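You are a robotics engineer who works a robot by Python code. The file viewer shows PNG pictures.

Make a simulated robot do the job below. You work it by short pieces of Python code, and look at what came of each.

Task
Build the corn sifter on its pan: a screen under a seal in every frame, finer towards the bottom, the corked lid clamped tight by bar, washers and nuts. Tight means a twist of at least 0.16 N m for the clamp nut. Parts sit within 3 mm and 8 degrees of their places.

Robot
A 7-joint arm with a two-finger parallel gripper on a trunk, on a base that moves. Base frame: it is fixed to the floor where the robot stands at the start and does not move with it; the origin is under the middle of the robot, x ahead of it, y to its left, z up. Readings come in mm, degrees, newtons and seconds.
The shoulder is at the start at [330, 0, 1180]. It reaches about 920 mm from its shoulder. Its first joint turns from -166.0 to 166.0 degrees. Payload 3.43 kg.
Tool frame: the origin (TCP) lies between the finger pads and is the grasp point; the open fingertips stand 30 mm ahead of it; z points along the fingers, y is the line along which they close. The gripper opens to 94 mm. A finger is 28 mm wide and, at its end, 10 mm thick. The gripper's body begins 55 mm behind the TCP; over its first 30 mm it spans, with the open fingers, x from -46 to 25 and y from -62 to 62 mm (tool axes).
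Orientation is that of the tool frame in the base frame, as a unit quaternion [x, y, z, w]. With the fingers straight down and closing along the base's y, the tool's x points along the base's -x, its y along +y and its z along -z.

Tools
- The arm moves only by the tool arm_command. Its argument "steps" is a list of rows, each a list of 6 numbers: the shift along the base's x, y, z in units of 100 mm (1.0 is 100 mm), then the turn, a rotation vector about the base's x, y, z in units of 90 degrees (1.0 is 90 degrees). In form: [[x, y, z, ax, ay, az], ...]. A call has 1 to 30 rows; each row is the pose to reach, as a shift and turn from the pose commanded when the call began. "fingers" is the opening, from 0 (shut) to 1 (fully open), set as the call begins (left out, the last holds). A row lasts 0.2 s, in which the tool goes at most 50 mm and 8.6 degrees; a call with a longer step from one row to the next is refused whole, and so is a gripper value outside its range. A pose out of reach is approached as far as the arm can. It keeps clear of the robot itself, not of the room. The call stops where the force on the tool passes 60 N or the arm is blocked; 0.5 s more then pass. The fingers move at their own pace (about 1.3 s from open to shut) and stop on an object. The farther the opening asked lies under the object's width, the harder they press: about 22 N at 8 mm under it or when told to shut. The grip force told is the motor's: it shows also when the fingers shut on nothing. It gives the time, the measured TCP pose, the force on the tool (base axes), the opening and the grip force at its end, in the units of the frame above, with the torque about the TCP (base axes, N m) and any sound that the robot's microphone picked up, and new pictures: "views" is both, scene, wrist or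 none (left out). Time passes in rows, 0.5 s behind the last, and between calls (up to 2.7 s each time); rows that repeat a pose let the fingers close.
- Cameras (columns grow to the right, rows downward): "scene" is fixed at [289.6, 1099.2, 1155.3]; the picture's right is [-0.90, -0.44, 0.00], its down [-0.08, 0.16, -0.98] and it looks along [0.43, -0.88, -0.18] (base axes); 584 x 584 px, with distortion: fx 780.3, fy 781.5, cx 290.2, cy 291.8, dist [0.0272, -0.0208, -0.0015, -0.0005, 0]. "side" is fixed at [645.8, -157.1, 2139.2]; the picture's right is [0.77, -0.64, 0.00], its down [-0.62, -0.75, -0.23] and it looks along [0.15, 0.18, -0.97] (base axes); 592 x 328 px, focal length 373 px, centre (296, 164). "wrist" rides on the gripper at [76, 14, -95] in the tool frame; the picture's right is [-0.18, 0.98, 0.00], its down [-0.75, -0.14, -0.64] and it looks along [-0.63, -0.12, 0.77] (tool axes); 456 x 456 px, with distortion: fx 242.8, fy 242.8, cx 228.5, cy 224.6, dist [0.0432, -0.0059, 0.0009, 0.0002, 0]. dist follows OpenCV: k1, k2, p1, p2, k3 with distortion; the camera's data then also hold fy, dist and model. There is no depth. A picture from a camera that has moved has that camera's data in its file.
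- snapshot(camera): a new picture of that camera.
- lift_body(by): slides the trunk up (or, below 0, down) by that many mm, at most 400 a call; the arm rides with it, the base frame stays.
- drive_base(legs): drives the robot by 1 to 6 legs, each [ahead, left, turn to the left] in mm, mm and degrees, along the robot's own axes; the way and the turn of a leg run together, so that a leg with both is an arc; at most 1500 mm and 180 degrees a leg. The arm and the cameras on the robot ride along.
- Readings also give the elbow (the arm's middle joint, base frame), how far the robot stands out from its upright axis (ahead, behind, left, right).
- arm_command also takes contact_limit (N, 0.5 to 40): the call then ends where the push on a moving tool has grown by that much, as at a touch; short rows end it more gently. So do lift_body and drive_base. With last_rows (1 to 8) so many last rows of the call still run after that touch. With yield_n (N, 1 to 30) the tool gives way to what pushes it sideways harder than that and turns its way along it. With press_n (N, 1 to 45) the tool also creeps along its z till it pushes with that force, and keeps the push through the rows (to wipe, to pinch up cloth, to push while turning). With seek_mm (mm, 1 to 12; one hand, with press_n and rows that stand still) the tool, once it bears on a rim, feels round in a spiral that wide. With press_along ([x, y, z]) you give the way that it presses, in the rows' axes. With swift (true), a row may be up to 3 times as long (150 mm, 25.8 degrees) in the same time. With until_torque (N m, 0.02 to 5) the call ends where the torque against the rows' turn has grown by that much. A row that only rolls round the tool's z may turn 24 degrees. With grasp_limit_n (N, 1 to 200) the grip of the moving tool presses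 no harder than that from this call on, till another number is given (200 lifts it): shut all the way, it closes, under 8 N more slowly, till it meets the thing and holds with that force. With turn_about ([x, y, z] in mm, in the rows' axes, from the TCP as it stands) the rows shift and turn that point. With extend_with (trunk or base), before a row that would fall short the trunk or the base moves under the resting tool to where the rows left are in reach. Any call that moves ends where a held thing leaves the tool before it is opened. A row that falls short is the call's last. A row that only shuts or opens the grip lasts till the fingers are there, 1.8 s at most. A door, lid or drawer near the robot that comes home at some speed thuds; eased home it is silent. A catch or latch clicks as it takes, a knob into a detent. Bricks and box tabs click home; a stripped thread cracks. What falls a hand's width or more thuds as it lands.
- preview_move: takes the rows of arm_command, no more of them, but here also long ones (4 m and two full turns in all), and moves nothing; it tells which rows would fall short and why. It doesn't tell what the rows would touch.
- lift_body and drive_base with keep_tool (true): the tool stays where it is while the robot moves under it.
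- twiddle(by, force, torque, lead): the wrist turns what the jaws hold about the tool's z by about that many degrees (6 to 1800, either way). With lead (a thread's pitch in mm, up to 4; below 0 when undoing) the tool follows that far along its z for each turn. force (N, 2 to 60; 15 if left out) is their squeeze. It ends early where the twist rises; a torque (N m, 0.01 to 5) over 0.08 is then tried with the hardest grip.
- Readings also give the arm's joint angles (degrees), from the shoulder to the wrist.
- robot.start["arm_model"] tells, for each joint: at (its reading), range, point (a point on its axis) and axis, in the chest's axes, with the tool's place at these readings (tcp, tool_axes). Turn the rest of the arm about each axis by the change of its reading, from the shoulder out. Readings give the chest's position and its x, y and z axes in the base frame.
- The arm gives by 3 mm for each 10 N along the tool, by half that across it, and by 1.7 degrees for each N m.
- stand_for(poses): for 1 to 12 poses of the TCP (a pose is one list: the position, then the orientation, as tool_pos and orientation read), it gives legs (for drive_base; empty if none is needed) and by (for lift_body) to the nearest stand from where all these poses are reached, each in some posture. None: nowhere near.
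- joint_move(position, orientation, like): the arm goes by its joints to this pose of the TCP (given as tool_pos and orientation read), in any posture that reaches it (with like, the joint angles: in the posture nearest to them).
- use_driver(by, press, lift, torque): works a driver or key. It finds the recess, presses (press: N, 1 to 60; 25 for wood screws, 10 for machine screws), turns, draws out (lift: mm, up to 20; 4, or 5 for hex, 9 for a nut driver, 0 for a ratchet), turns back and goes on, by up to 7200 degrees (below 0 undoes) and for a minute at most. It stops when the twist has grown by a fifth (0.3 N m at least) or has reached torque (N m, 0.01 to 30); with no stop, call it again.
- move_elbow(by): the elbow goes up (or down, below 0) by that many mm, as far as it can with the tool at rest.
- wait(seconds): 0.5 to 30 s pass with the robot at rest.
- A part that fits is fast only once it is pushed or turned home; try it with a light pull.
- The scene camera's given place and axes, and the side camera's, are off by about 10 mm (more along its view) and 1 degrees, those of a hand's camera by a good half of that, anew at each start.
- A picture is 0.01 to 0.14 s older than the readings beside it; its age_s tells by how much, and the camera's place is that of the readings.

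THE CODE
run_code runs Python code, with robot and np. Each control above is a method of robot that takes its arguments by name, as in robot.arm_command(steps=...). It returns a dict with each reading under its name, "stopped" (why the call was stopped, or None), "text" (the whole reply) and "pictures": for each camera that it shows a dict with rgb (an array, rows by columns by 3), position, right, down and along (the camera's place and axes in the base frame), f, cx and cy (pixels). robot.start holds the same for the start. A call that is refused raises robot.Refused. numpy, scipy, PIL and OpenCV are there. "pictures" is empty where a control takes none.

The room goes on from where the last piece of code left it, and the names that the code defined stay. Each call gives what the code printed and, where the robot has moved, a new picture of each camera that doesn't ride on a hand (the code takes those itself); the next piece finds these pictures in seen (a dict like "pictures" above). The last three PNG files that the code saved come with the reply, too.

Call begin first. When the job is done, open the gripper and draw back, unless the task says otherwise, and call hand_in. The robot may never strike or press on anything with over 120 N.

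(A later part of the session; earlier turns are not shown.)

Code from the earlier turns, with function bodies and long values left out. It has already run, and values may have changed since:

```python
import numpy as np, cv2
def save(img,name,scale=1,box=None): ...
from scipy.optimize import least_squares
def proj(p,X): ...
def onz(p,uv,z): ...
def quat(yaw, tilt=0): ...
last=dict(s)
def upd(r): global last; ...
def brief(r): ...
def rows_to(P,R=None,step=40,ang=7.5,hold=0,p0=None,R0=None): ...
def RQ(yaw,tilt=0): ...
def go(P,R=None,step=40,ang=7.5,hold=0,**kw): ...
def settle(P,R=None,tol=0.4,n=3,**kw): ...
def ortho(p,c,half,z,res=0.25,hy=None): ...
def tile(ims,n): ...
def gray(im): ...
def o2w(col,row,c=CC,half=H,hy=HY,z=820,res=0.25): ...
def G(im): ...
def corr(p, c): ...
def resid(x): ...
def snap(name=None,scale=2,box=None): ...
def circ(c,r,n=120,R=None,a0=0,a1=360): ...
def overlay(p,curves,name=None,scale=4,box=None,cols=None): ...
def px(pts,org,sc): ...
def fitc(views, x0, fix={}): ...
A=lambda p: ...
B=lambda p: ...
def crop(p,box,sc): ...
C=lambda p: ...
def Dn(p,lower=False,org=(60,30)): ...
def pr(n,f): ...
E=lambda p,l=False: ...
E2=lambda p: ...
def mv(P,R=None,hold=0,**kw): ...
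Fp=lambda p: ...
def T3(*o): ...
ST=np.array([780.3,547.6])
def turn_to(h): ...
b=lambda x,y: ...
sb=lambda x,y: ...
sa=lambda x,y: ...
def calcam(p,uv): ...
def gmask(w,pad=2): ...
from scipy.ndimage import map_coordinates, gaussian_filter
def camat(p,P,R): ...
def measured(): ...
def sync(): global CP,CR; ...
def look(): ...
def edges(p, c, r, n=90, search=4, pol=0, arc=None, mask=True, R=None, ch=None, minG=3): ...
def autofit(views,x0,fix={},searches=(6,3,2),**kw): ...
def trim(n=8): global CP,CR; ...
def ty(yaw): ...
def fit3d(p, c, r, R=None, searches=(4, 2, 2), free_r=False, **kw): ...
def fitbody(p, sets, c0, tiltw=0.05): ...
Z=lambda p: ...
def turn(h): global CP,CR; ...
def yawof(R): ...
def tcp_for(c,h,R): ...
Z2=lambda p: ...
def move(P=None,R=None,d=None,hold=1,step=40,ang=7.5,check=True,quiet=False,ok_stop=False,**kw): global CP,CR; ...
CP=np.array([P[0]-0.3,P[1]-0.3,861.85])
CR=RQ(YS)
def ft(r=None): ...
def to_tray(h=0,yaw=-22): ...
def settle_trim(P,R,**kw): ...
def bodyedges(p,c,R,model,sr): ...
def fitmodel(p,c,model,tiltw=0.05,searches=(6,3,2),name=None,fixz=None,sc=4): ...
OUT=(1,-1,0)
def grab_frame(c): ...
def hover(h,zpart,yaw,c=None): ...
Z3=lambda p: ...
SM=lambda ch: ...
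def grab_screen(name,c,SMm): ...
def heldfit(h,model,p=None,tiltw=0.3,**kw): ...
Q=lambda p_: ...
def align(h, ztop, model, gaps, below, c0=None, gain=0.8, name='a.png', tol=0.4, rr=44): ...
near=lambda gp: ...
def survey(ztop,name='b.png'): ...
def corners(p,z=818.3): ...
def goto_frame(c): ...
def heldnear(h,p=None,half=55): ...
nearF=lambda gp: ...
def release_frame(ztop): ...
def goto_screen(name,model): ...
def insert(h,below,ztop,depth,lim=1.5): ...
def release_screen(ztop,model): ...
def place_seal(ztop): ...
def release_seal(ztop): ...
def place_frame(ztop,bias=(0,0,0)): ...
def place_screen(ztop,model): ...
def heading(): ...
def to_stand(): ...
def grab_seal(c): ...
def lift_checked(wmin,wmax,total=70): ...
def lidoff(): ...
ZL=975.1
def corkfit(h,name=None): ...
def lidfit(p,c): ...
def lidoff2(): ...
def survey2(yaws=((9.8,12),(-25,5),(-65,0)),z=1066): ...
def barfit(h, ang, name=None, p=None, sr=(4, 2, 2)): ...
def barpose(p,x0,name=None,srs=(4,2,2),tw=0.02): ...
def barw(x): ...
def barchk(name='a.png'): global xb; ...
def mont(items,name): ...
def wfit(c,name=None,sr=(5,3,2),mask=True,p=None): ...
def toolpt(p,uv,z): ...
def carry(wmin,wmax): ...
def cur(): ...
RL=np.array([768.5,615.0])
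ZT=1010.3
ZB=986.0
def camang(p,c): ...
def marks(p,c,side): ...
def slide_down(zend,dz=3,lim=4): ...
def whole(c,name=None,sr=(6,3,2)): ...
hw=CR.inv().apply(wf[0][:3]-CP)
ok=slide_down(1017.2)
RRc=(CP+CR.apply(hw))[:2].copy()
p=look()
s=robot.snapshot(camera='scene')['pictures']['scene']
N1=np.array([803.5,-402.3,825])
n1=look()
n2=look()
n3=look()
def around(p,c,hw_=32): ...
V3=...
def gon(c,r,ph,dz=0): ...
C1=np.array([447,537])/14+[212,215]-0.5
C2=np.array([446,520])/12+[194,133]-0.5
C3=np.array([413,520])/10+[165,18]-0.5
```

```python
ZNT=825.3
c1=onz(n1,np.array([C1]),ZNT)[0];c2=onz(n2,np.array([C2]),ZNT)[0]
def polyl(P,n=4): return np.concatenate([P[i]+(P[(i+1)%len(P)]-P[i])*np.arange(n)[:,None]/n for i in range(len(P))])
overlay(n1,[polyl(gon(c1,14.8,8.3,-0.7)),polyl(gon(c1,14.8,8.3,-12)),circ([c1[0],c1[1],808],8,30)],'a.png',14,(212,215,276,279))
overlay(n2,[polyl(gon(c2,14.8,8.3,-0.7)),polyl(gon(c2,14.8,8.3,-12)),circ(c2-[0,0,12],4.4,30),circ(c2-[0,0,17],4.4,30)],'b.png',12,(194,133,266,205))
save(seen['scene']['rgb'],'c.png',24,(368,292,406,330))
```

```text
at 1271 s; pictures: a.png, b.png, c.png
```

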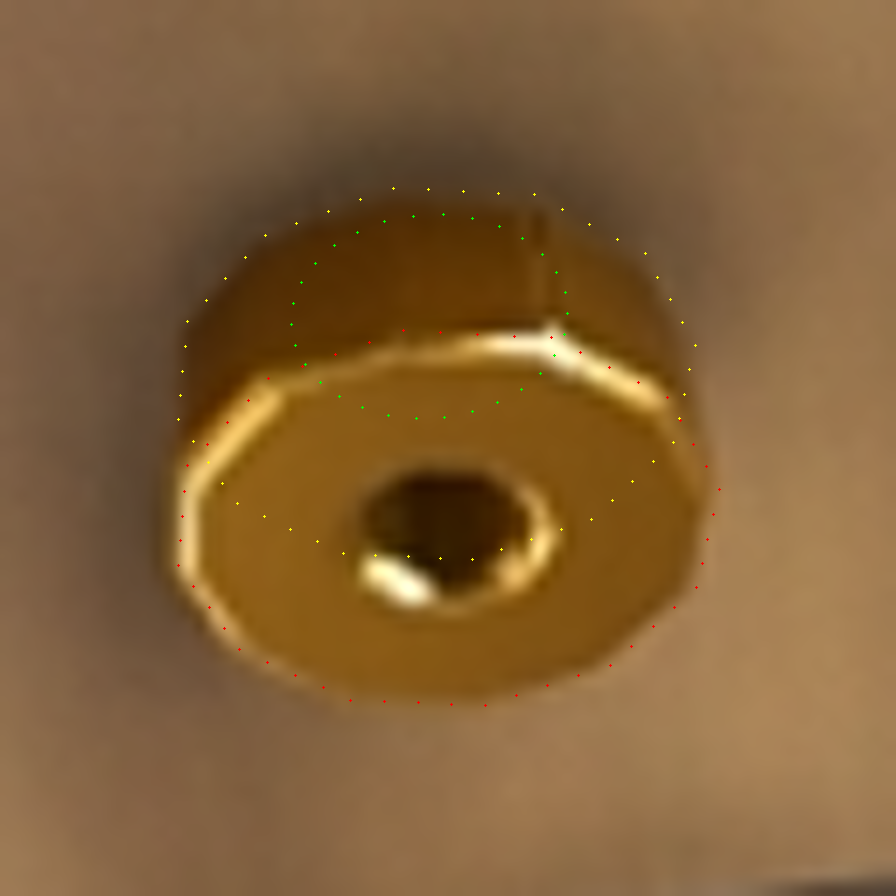

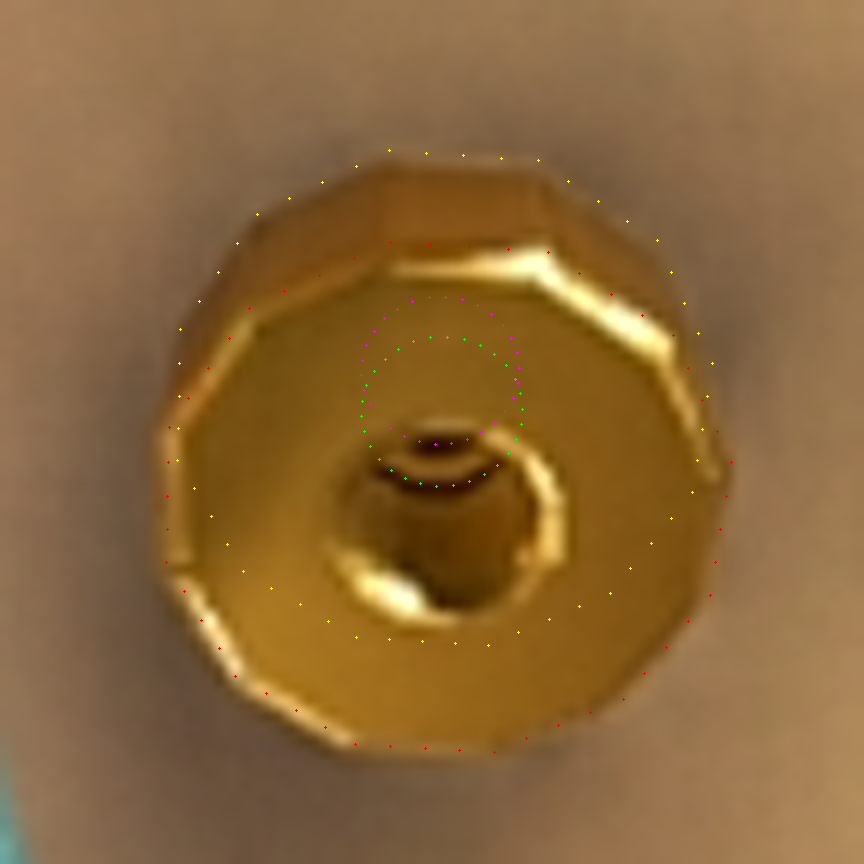

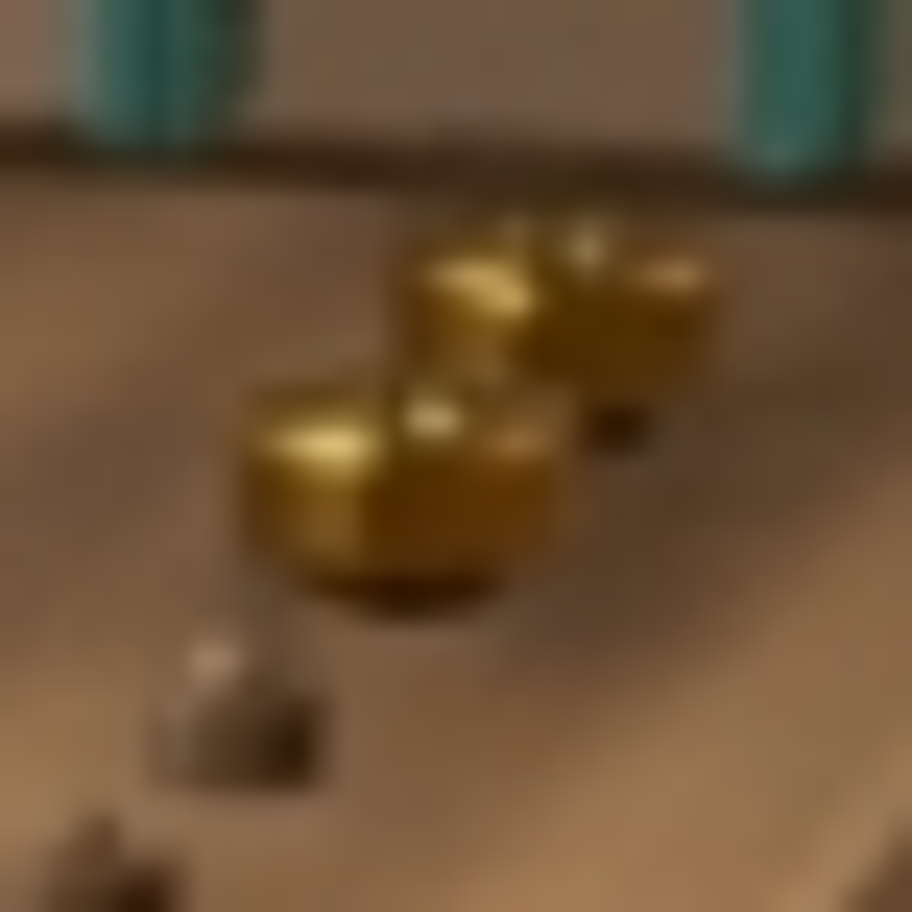

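```python
def gonfit(p,c,ph,name=None,srs=(5,2,2),ch=(0,0,1),mask=True,r0=14.9):
    if '_g' not in p: p['_g']=gaussian_filter(p['rgb'].astype(float),(0.6,0.6,0))
    g=p['_g']@np.array(ch,float);m=gmask(p['w'],3) if mask and 'w' in p else None
    x=np.array([c[0],c[1],ph,r0],float);z=c[2];o=np.array(p['position'])
    for sr in srs:
        obs=[]
        for i in range(12):
            na=np.radians(x[2]+15+30*i);n=np.array([np.cos(na),np.sin(na),0]);tv=np.array([-n[1],n[0],0])
            ap=x[3]*np.cos(np.pi/12);facing=(o[:2]-x[:2])@n[:2]>ap
            zz=z-11.3 if facing else z-0.7
            for s_ in (-2.2,0,2.2):
                P=np.array([x[0],x[1],zz])+n*ap+tv*s_
                u,u2,u3=proj(p,np.array([P,P+n*0.5,P+tv*0.5]));t=(u3-u)/np.linalg.norm(u3-u);nr=np.array([t[1],-t[0]]);nr*=np.sign(nr@(u2-u))
                if m is not None and m[int(round(u[1])),int(round(u[0]))]: continue
                ss=np.arange(-sr-1,sr+1.01,0.25);pts=u+ss[:,None]*nr
                pr_=map_coordinates(g,[pts[:,1],pts[:,0]],order=1);dp=pr_[4:]-pr_[:-4];k=np.argmax(dp)
                if k in (0,len(dp)-1) or dp[k]<3: continue
                obs.append((i,onz(p,np.array([u+ss[2:-2][k]*nr]),zz)[0][:2]))
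        def f(y): return [ (q-y[:2])@np.array([np.cos(np.radians(y[2]+15+30*i)),np.sin(np.radians(y[2]+15+30*i))])-y[3]*np.cos(np.pi/12) for i,q in obs]
        s=least_squares(f,x,loss='soft_l1',f_scale=0.15);x=s.x
    c=np.array([x[0],x[1],z]);h=CR.inv().apply(c-CP)
    print('nut',c.round(2),'ph',x[2].round(1),'r',x[3].round(2),'res',np.median(np.abs(s.fun)).round(2),len(obs),'tool',h.round(2))
    if name: overlay(p,[polyl(gon(c,x[3],x[2],-0.7)),polyl(gon(c,x[3],x[2],-11.3)),circ(c,5.5,24)],name,9,around(p,c,50))
    return c,x[2],h
for q,cc in ((n2,c2),(n3,[802,-403.3,ZNT])): gonfit(q,cc,8.3)
N1=np.array([803.0,-403.4,ZNT])
move([N1[0],N1[1],875],RQ(-66.7),fingers=42/94,hold=2)
print(settle_trim([N1[0],N1[1],858],RQ(-66.7)))
c,ph,h=gonfit(look(),N1,8.3)
dd=CR.apply([h[0]*0.8,(h[1]-0.4)*0.8,0])
move([CP[0]+dd[0],CP[1]+dd[1],842],hold=3,contact_limit=3,step=3);ft()
c,ph,h=gonfit(look(),c,ph,'a.png')
```

```text
nut [ 803.7  -403.55  825.3 ] ph 6.8 r 14.47 res 0.2 36 tool [54.31 -0.25 41.7 ]
nut [ 801.75 -402.95  825.3 ] ph 5.9 r 14.15 res 0.28 32 tool [55.17 -2.1  41.7 ]
[-0.2   1.25  0.8  -0.16 -0.03 -0.14]
nut [ 802.88 -401.69  825.3 ] ph 7.2 r 14.58 res 0.23 35 tool [ 1.62  0.56 32.7 ]
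cmd [ 802.6 -402.2  842. ] pos [802.5, -403.6, 842.5] F [0.0, -0.2, 0.1] T [0.0, -0.02, 0.01] w 42.0 None [('mean force', [0.23, 0.19, -0.27])]
nut [ 802.35 -401.56  825.3 ] ph 9.5 r 14.55 res 0.24 34 tool [ 0.65  0.   16.7 ]
at 1277 s; pictures: scene, side, a.png
```

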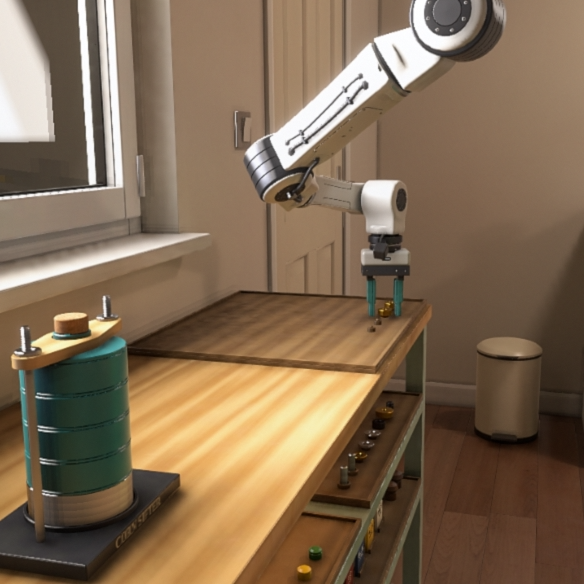

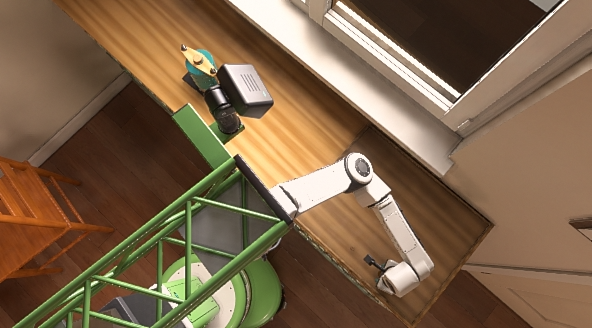

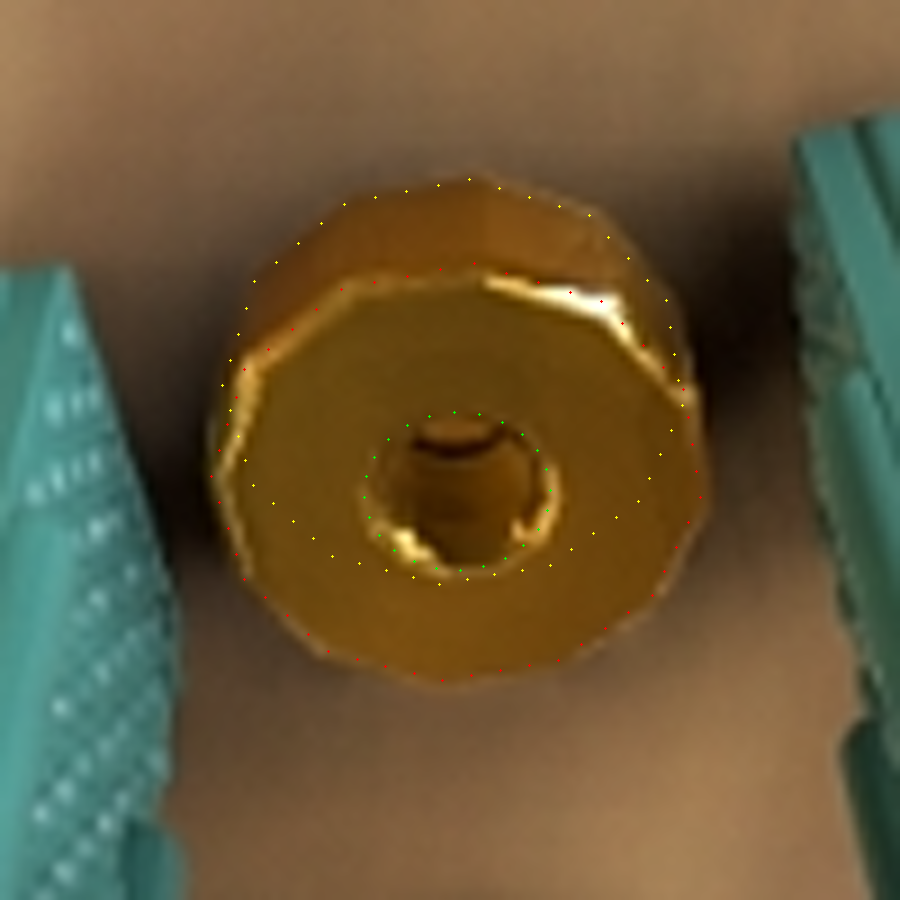

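```python
move(fingers=34/94,hold=4)
move(fingers=0,hold=5);ft()
ps=[look()]
for dz in (2,3,5,5,8,10,12,15):
    move(d=(0,0,dz),step=1.5 if dz<6 else 4,hold=1);print(last['grip_width'],end=' ');ps.append(look())
    assert 26<last['grip_width']<31
hn=np.array([0.4,0.5,16.7])
c,ph,h=gonfit(ps[-1],CP+CR.apply(hn),8.3,'a.png')
mont([(q,(195,145,270,235),4) for q in (ps[0],ps[3],ps[-1])],'b.png')
s=robot.snapshot(camera='scene')['pictures']['scene'];save(s['rgb'],'c.png',16,(358,255,412,305))
```

```text
cmd [ 802.6 -402.2  842. ] pos [802.8, -403.7, 842.9] F [0.6, -0.5, 0.3] T [-0.01, -0.04, -0.02] w 29.4 None [('mean force', [-0.06, -0.06, 0.14])]
29.4 29.4 29.4 29.4 29.4 29.4 29.4 29.4 nut [ 802.62 -401.02  885.3 ] ph 9.9 r 14.81 res 0.11 22 tool [ 1.05  0.46 16.7 ]
at 1288 s; pictures: scene, side, a.png, b.png, c.png
```

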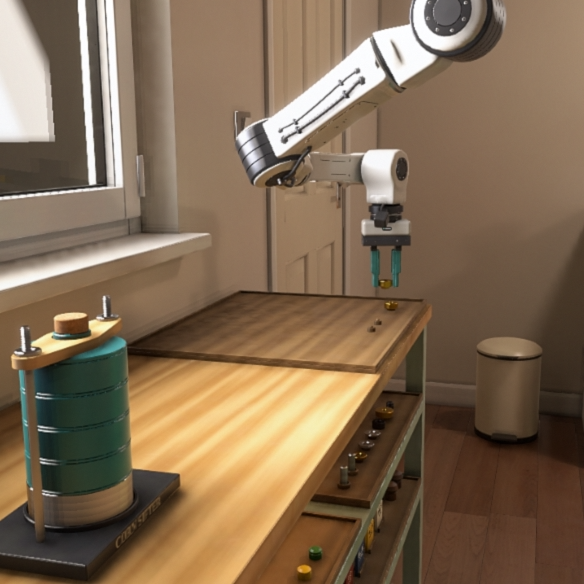

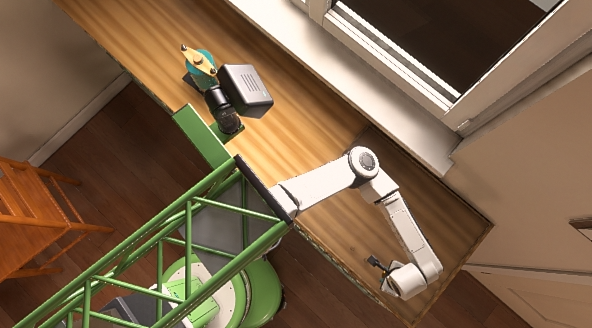

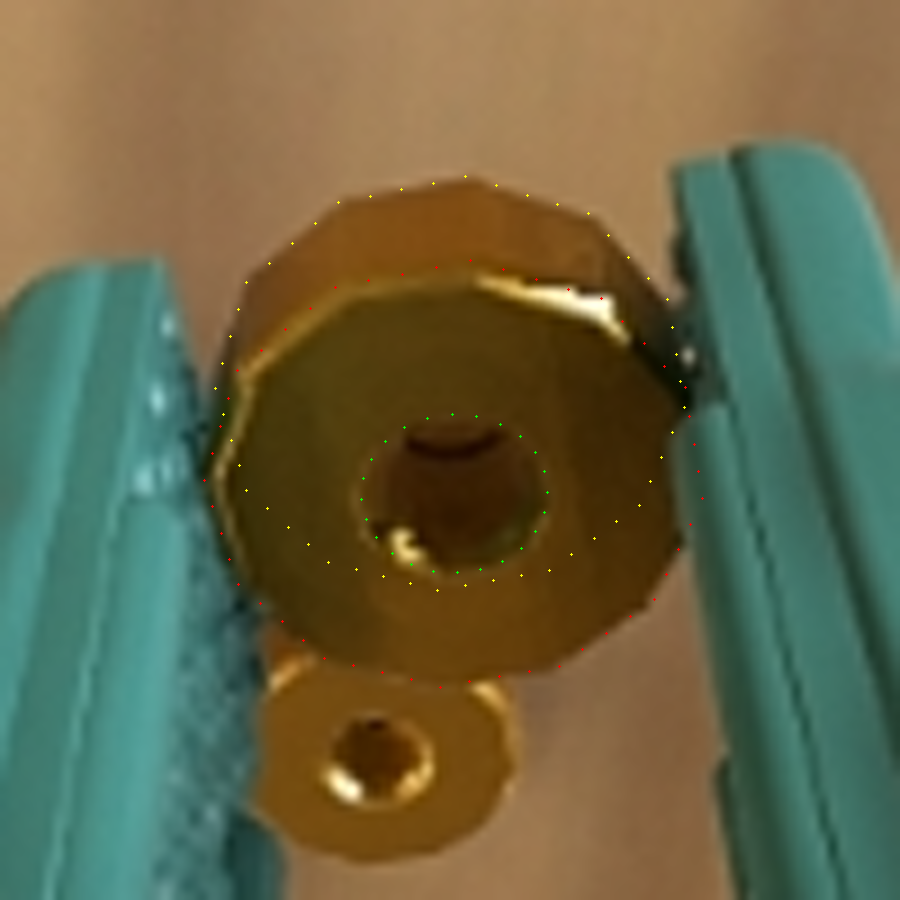

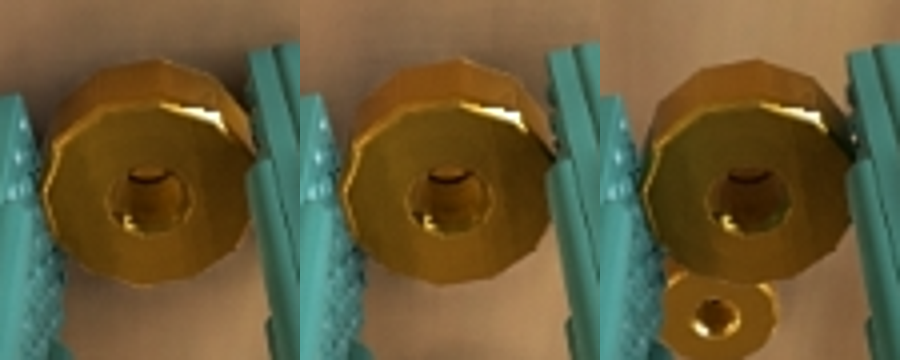

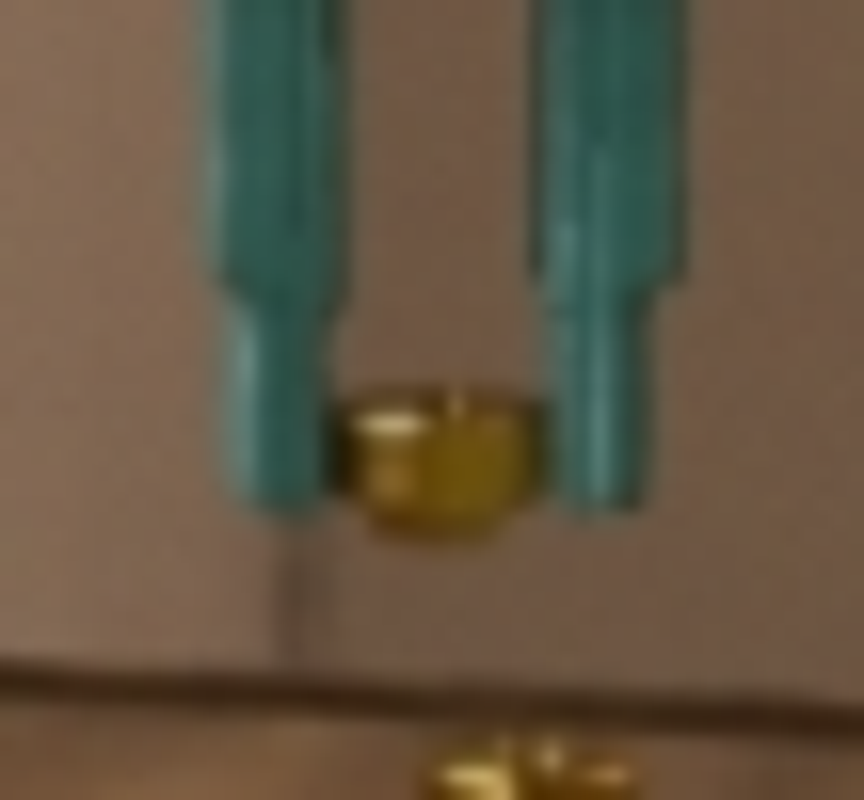

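```python
hn=np.array([0.65,0.45,17.4]);NB=17.0
pn0=ps[-1]
carry(26,31);pn1=look()
move([RL[0],RL[1]-20,1100],RQ(40),hold=0,step=25,ang=6)
print(hover(hn,ZT+NB+32,110,c=RL));ft();brief(last);print(last["joints allow a turn about the tool's z of"])
p=look()
mont([(q,(195,145,270,235),4) for q in (pn0,pn1,p)],'a.png')
save(p['rgb'],'b.png',6,(160,80,310,240))
```

```text
[-1.55  1.21  0.2  -0.13  0.16 -0.05]
cmd [ 768.7  615.8 1076.7] pos [769.5, 614.7, 1077.2] F [1.3, 0.2, -0.7] T [-0.01, 0.02, -0.02] w 29.3 None [('mean force', [-0.08, -0.29, -0.14])]
pos [769.5, 614.7, 1077.2] q [0.819, -0.574, 0.003, -0.002] F [1.3, 0.2, -0.7] T [-0.01, 0.02, -0.02] w 29.3 22.6 stop None J [-28.6, 76.4, 80.7, 85.8, -75.7, -97.7, -103.3] elb [437.7, 606.8, 1248.2] {}
[270.0, -70.0]
at 1305 s; pictures: scene, side, a.png, b.png
```

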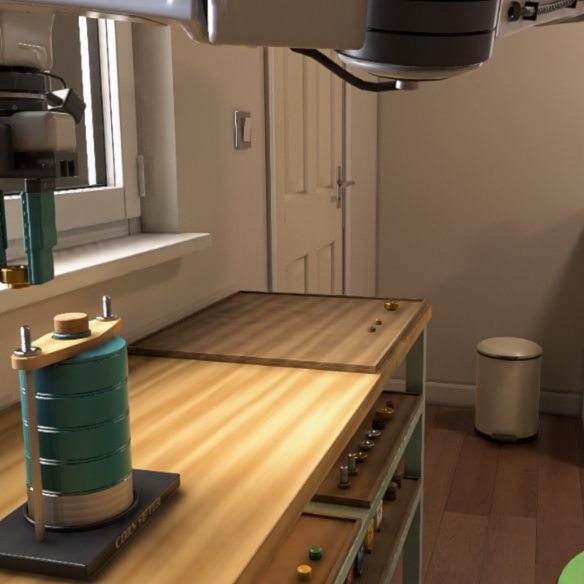

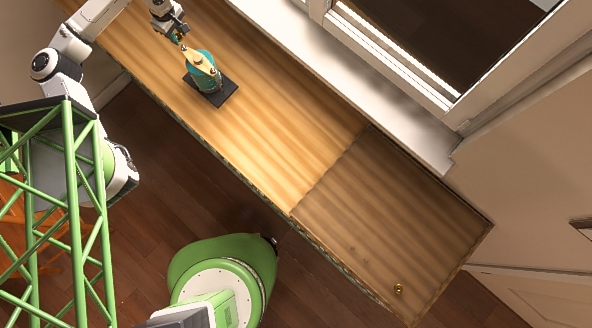

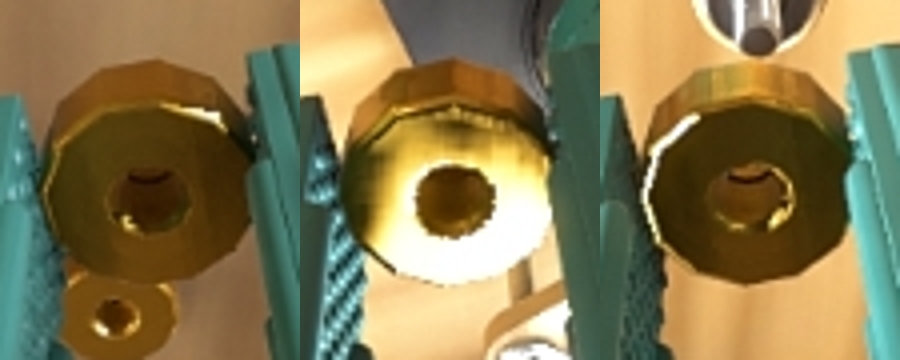

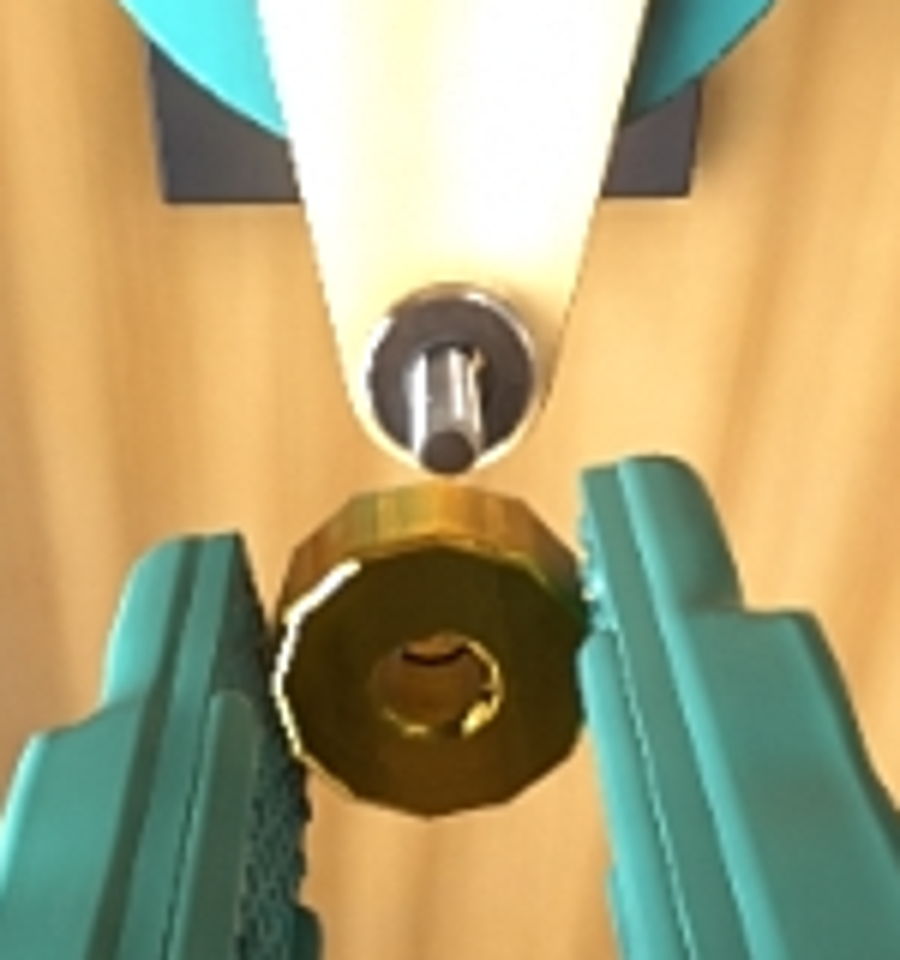

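```python
ZWS=ZB+1.5
def wmark(p,c,half=60):
    a0=camang(p,c)
    return autofit([p],[*c,ZWS+1.2,10.0],{2:ZWS+1.2,3:10.0},searches=(4,2,2),n=30,mask=True,pol=1,arc=(a0-half,a0+half))
def tipfit(p,c):
    return autofit([p],[*c,ZT,3.0],{2:ZT,3:3.0},searches=(4,2,2),n=30,mask=False,pol=1)
t=tipfit(p,RL+[-1.5,0]);print(t)
rod0=t[0][:2].copy();m0=wmark(p,rod0);print(m0)
overlay(p,[circ(t[0][:3],3,24),circ(m0[0][:3],10.0,40)],'b.png',16,(212,120,258,166))
d=rod0-(CP+CR.apply(hn))[:2];print(d)
```

```text
(array([ 766.14568749,  614.14407147, 1010.3       ,    3.        ]), np.float64(0.1870766549823458), 30)
(array([766.45878065, 613.07593031, 988.7       ,  10.        ]), np.float64(0.6149759840864453), 30)
[-2.35431251 -0.85592853]
at 1305 s; pictures: b.png
```

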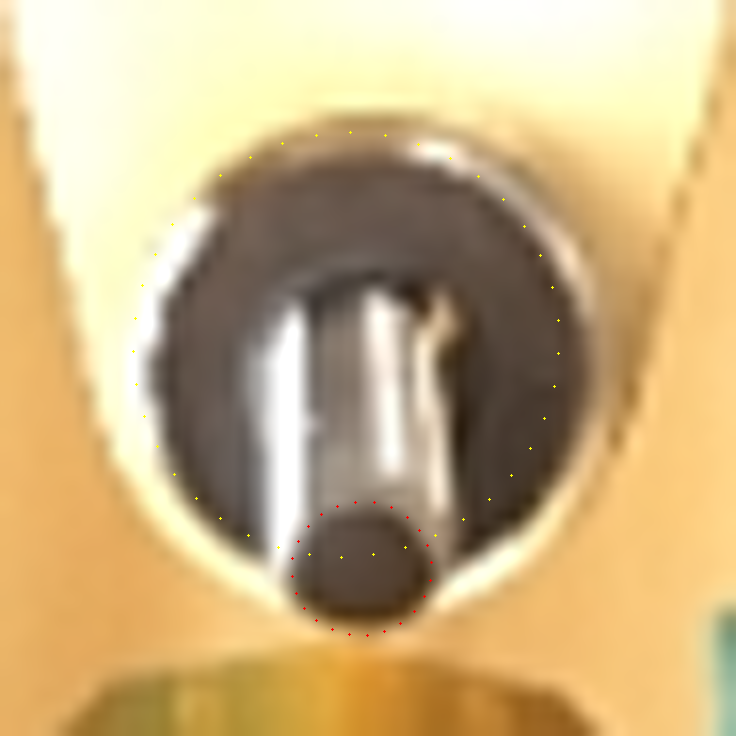

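```python
def lmark(p,c):
    ang=9.8
    sets=[]
    x=np.array([c[0],c[1],ZL-0.3,48.])
    for sr in (5,2,2):
        uv=np.concatenate([edges(p,x[:3],48,n=30,search=sr,arc=(a-55,a+55),ch=OUT,minG=1.5) for a in (9.8,189.8)])
        x,e=fitc([(p,uv)],x,{2:ZL-0.3,3:48})
    return x[:2],e,len(uv)
l0=lmark(p,ST);print(l0,'rod - lid',rod0-l0[0])
overlay(p,[circ([*l0[0],ZL-0.3],48)],'a.png',3,(80,0,360,240))
for gp in (28,16,8,4,2.5):
    move([CP[0]+0.8*d[0],CP[1]+0.8*d[1],ZT+gp+NB+hn[2]],hold=2,step=6,contact_limit=3)
    p=look();l1=lmark(p,l0[0]);w=(CP+CR.apply(hn))[:2]
    d=rod0+l1[0]-l0[0]-w;print(gp,d.round(2),round(l1[1],2),l1[2])
    if gp>25: print('  tip',(tipfit(p,w+d)[0][:2]-w).round(2))
    assert np.linalg.norm(d)<3
overlay(p,[circ([*l1[0],ZL-0.3],48),circ([*w,ZB+2.7],10,30)],'b.png',4,(120,0,320,240))
s=robot.snapshot(camera='scene')['pictures']['scene'];save(s['rgb'],'c.png',12,(0,290,70,360))
```

```text
(array([776.89712831, 546.52732946]), np.float64(0.07271378123581493), 35) rod - lid [-10.75144082  67.61674201]
28 [-0.64  0.58] 0.06 36
  tip [-0.78  0.67]
16 [ 1.69 -0.64] 0.05 35
8 [-1.38  0.02] 0.08 35
4 [ 0.36 -0.76] 0.07 35
2.5 [0.69 0.47] 0.06 35
at 1309 s; pictures: scene, side, a.png, b.png, c.png
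```

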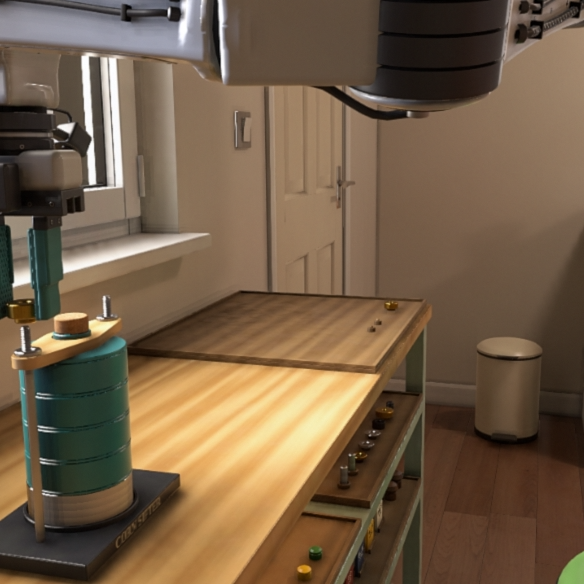

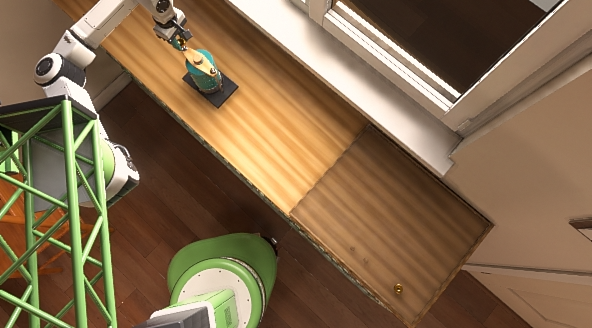

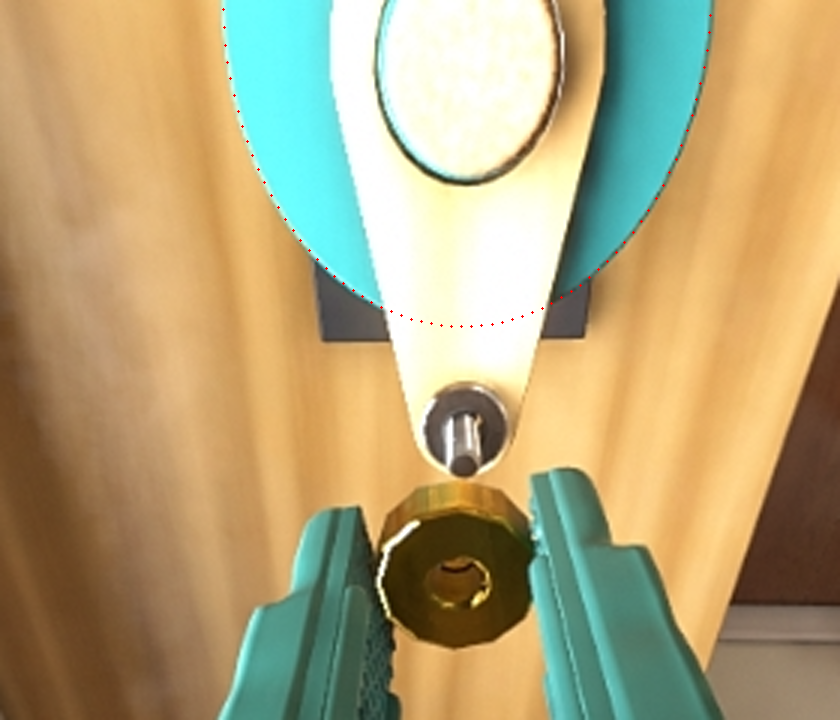

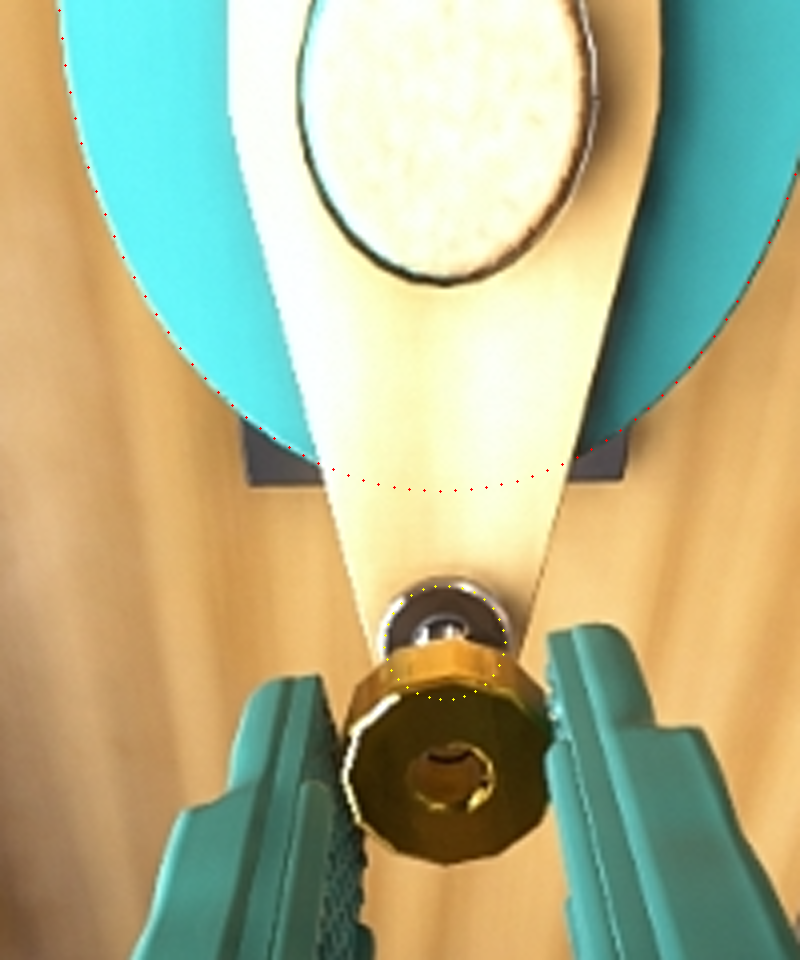

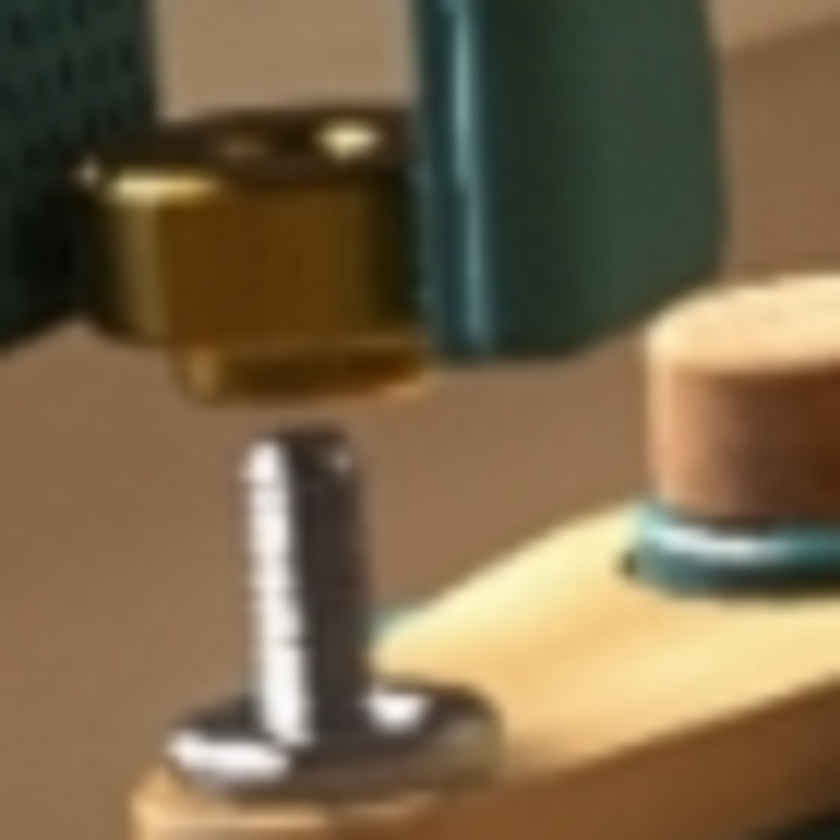

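```python
def noff():
    p=look();l1=lmark(p,l0[0]);w=(CP+CR.apply(hn))[:2];d=rod0+l1[0]-l0[0]-w;print('   off',d.round(2));return d
move(d=(0.45,0.3,-1.5),hold=2,check=False);ft();d=noff()
for k in range(10):
    lat=np.clip(d*0.5,-0.5,0.5)*(np.linalg.norm(d)>0.35)
    r=move(d=(lat[0],lat[1],-1.0),hold=3,step=0.5,contact_limit=3,ok_stop=True,check=False);ft();d=noff()
    if r['stopped'] or r['mean force'][2]>1.8: break
print('collar bottom',CP[2]-hn[2]-NB)
s=robot.snapshot(camera='scene')['pictures']['scene'];save(s['rgb'],'c.png',12,(0,290,70,360))
```

```text
cmd [ 767.3  614.7 1045.7] pos [767.0, 613.9, 1046.1] F [0.5, 0.6, 0.2] T [0.06, 0.03, 0.0] w 29.3 None [('mean force', [-0.13, -0.06, -0.82])]
   off [0.61 0.32]
cmd [ 767.6  614.9 1044.7] pos [769.3, 613.6, 1044.8] F [-0.4, -0.3, -0.6] T [-0.03, -0.02, 0.01] w 29.3 None [('mean force', [-0.1, -0.05, -0.77])]
   off [-1.27  0.58]
cmd [ 767.1  615.2 1043.7] pos [768.7, 614.3, 1044.0] F [-0.3, -0.3, -0.7] T [-0.01, 0.03, 0.0] w 29.3 None [('mean force', [-0.28, -0.34, -0.8])]
   off [-0.34  0.57]
cmd [ 766.9  615.5 1042.7] pos [768.5, 614.1, 1042.6] F [0.0, 0.6, -0.1] T [0.0, 0.03, -0.01] w 29.3 None [('mean force', [0.23, 0.15, -0.69])]
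   off [-0.53  0.2 ]
cmd [ 766.7  615.6 1041.7] pos [768.2, 615.3, 1041.8] F [0.1, -0.5, -0.5] T [0.01, 0.01, 0.03] w 29.3 None [('mean force', [0.37, -0.26, -0.88])]
   off [0.1  0.08]
cmd [ 766.7  615.6 1040.7] pos [767.6, 614.6, 1041.4] F [0.0, 0.8, -1.1] T [-0.01, -0.04, -0.03] w 29.3 None [('mean force', [-0.1, -0.1, -0.75])]
   off [ 0.02 -0.32]
cmd [ 766.7  615.6 1039.7] pos [768.5, 616.4, 1040.6] F [0.1, -0.2, -0.5] T [-0.02, -0.02, -0.01] w 29.3 None [('mean force', [-0.07, -0.06, -0.75])]
   off [-0.03 -0.71]
cmd [ 766.6  615.2 1038.7] pos [768.0, 614.6, 1039.3] F [-0.2, 0.4, -0.3] T [0.04, 0.02, 0.01] w 29.3 None [('mean force', [-0.96, 0.14, -0.66])]
   off [-0.26 -0.29]
cmd [ 766.5  615.1 1037.7] pos [767.0, 614.0, 1038.6] F [-0.7, 0.0, -0.5] T [0.0, 0.01, -0.01] w 29.3 None [('mean force', [-0.13, -0.03, -0.66])]
   off [ 0.5  -0.27]
cmd [ 766.8  614.9 1036.7] pos [767.9, 614.3, 1036.8] F [1.2, -0.1, -1.6] T [-0.04, 0.0, 0.0] w 29.3 None [('mean force', [-0.24, 0.23, -0.82])]
   off [-0.1  -0.02]
cmd [ 766.8  614.9 1035.7] pos [767.7, 614.3, 1036.6] F [-1.9, 2.0, -0.6] T [0.07, 0.04, -0.01] w 29.3 None [('mean force', [-1.04, 1.18, -0.42])]
   off [-0.   -0.12]
collar bottom 1001.3000000000001
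at 1324 s; pictures: scene, side, c.png
```

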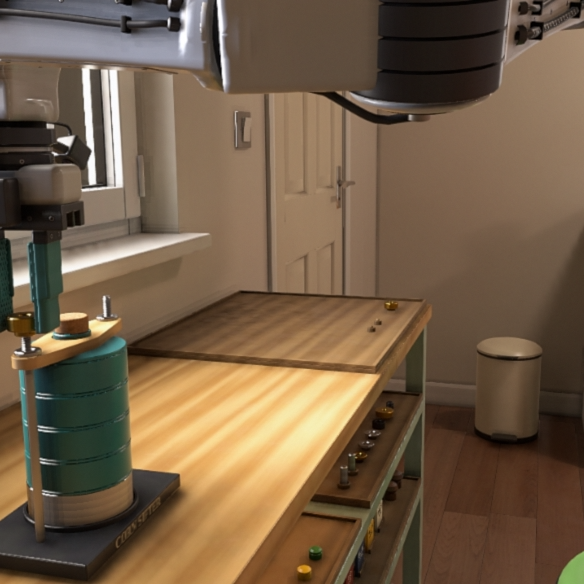

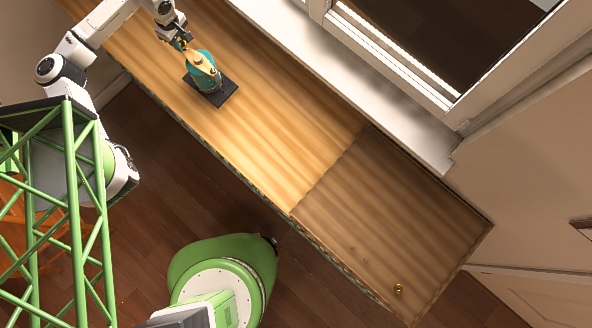

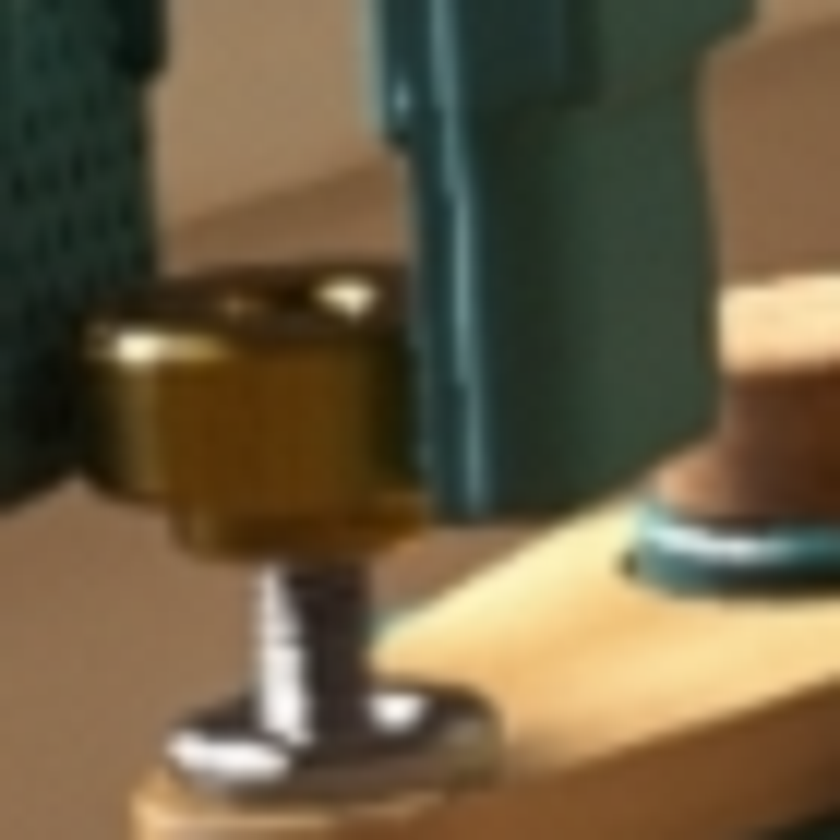

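```python
for k in range(14):
    F=np.array(last['mean force']);lat=np.clip(F[:2]*0.2,-0.4,0.4)*(np.linalg.norm(F[:2])>0.9)
    r=move(d=(lat[0],lat[1],-1.0),hold=3,step=0.5,contact_limit=4,ok_stop=True,check=False);ft()
    if r['stopped'] or r['mean force'][2]>1.8: break
print('collar bottom',CP[2]-hn[2]-NB);noff()
s=robot.snapshot(camera='scene')['pictures']['scene'];save(s['rgb'],'c.png',12,(0,290,70,360))
p=look();save(p['rgb'],'a.png',9,(185,135,280,235))
```

```text
cmd [ 766.6  615.2 1034.7] pos [768.4, 614.9, 1035.1] F [-0.2, 0.4, -1.0] T [0.01, -0.01, -0.02] w 29.3 None [('mean force', [-0.1, -0.1, -0.43])]
cmd [ 766.6  615.2 1033.7] pos [767.5, 615.0, 1034.2] F [0.1, 0.7, -0.4] T [-0.01, 0.02, 0.0] w 29.3 None [('mean force', [-0.04, 0.17, -0.65])]
cmd [ 766.6  615.2 1032.7] pos [767.5, 616.1, 1033.1] F [-0.3, -0.2, -0.6] T [-0.01, 0.0, 0.03] w 29.3 None [('mean force', [-0.13, -0.24, -0.77])]
cmd [ 766.6  615.2 1031.7] pos [768.5, 615.3, 1032.1] F [0.4, -0.7, -0.9] T [0.0, 0.0, 0.01] w 29.3 None [('mean force', [0.08, 0.01, -0.58])]
cmd [ 766.6  615.2 1030.7] pos [767.7, 615.5, 1031.5] F [0.1, -0.6, -0.6] T [0.0, 0.01, -0.01] w 29.3 None [('mean force', [-0.11, -0.1, -0.59])]
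cmd [ 766.6  615.2 1029.7] pos [767.5, 614.9, 1029.0] F [-2.7, 2.2, -0.9] T [0.04, 0.04, -0.03] w 29.3 None [('mean force', [-1.99, 1.17, -1.38])]
cmd [ 766.2  615.4 1028.7] pos [767.5, 615.0, 1029.0] F [-1.4, -0.4, 1.7] T [-0.03, 0.09, 0.0] w 29.3 None [('mean force', [-0.95, 0.05, 0.89])]
cmd [ 766.4  615.4 1029.7] pos [767.5, 615.0, 1029.0] F [0.9, -0.5, -1.8] T [0.02, 0.03, 0.0] w 29.3 stopped in row 6: the force on the tool  [('mean force', [1.25, -0.09, 3.79]), ('stopped in row 6', "the force on the tool changed by as much as was asked; the commanded pose now lies on the row's line, as far along as the tool got")]
collar bottom 995.3492649851493
   off [ 0.32 -0.13]
at 1334 s; pictures: scene, side, c.png, a.png
```

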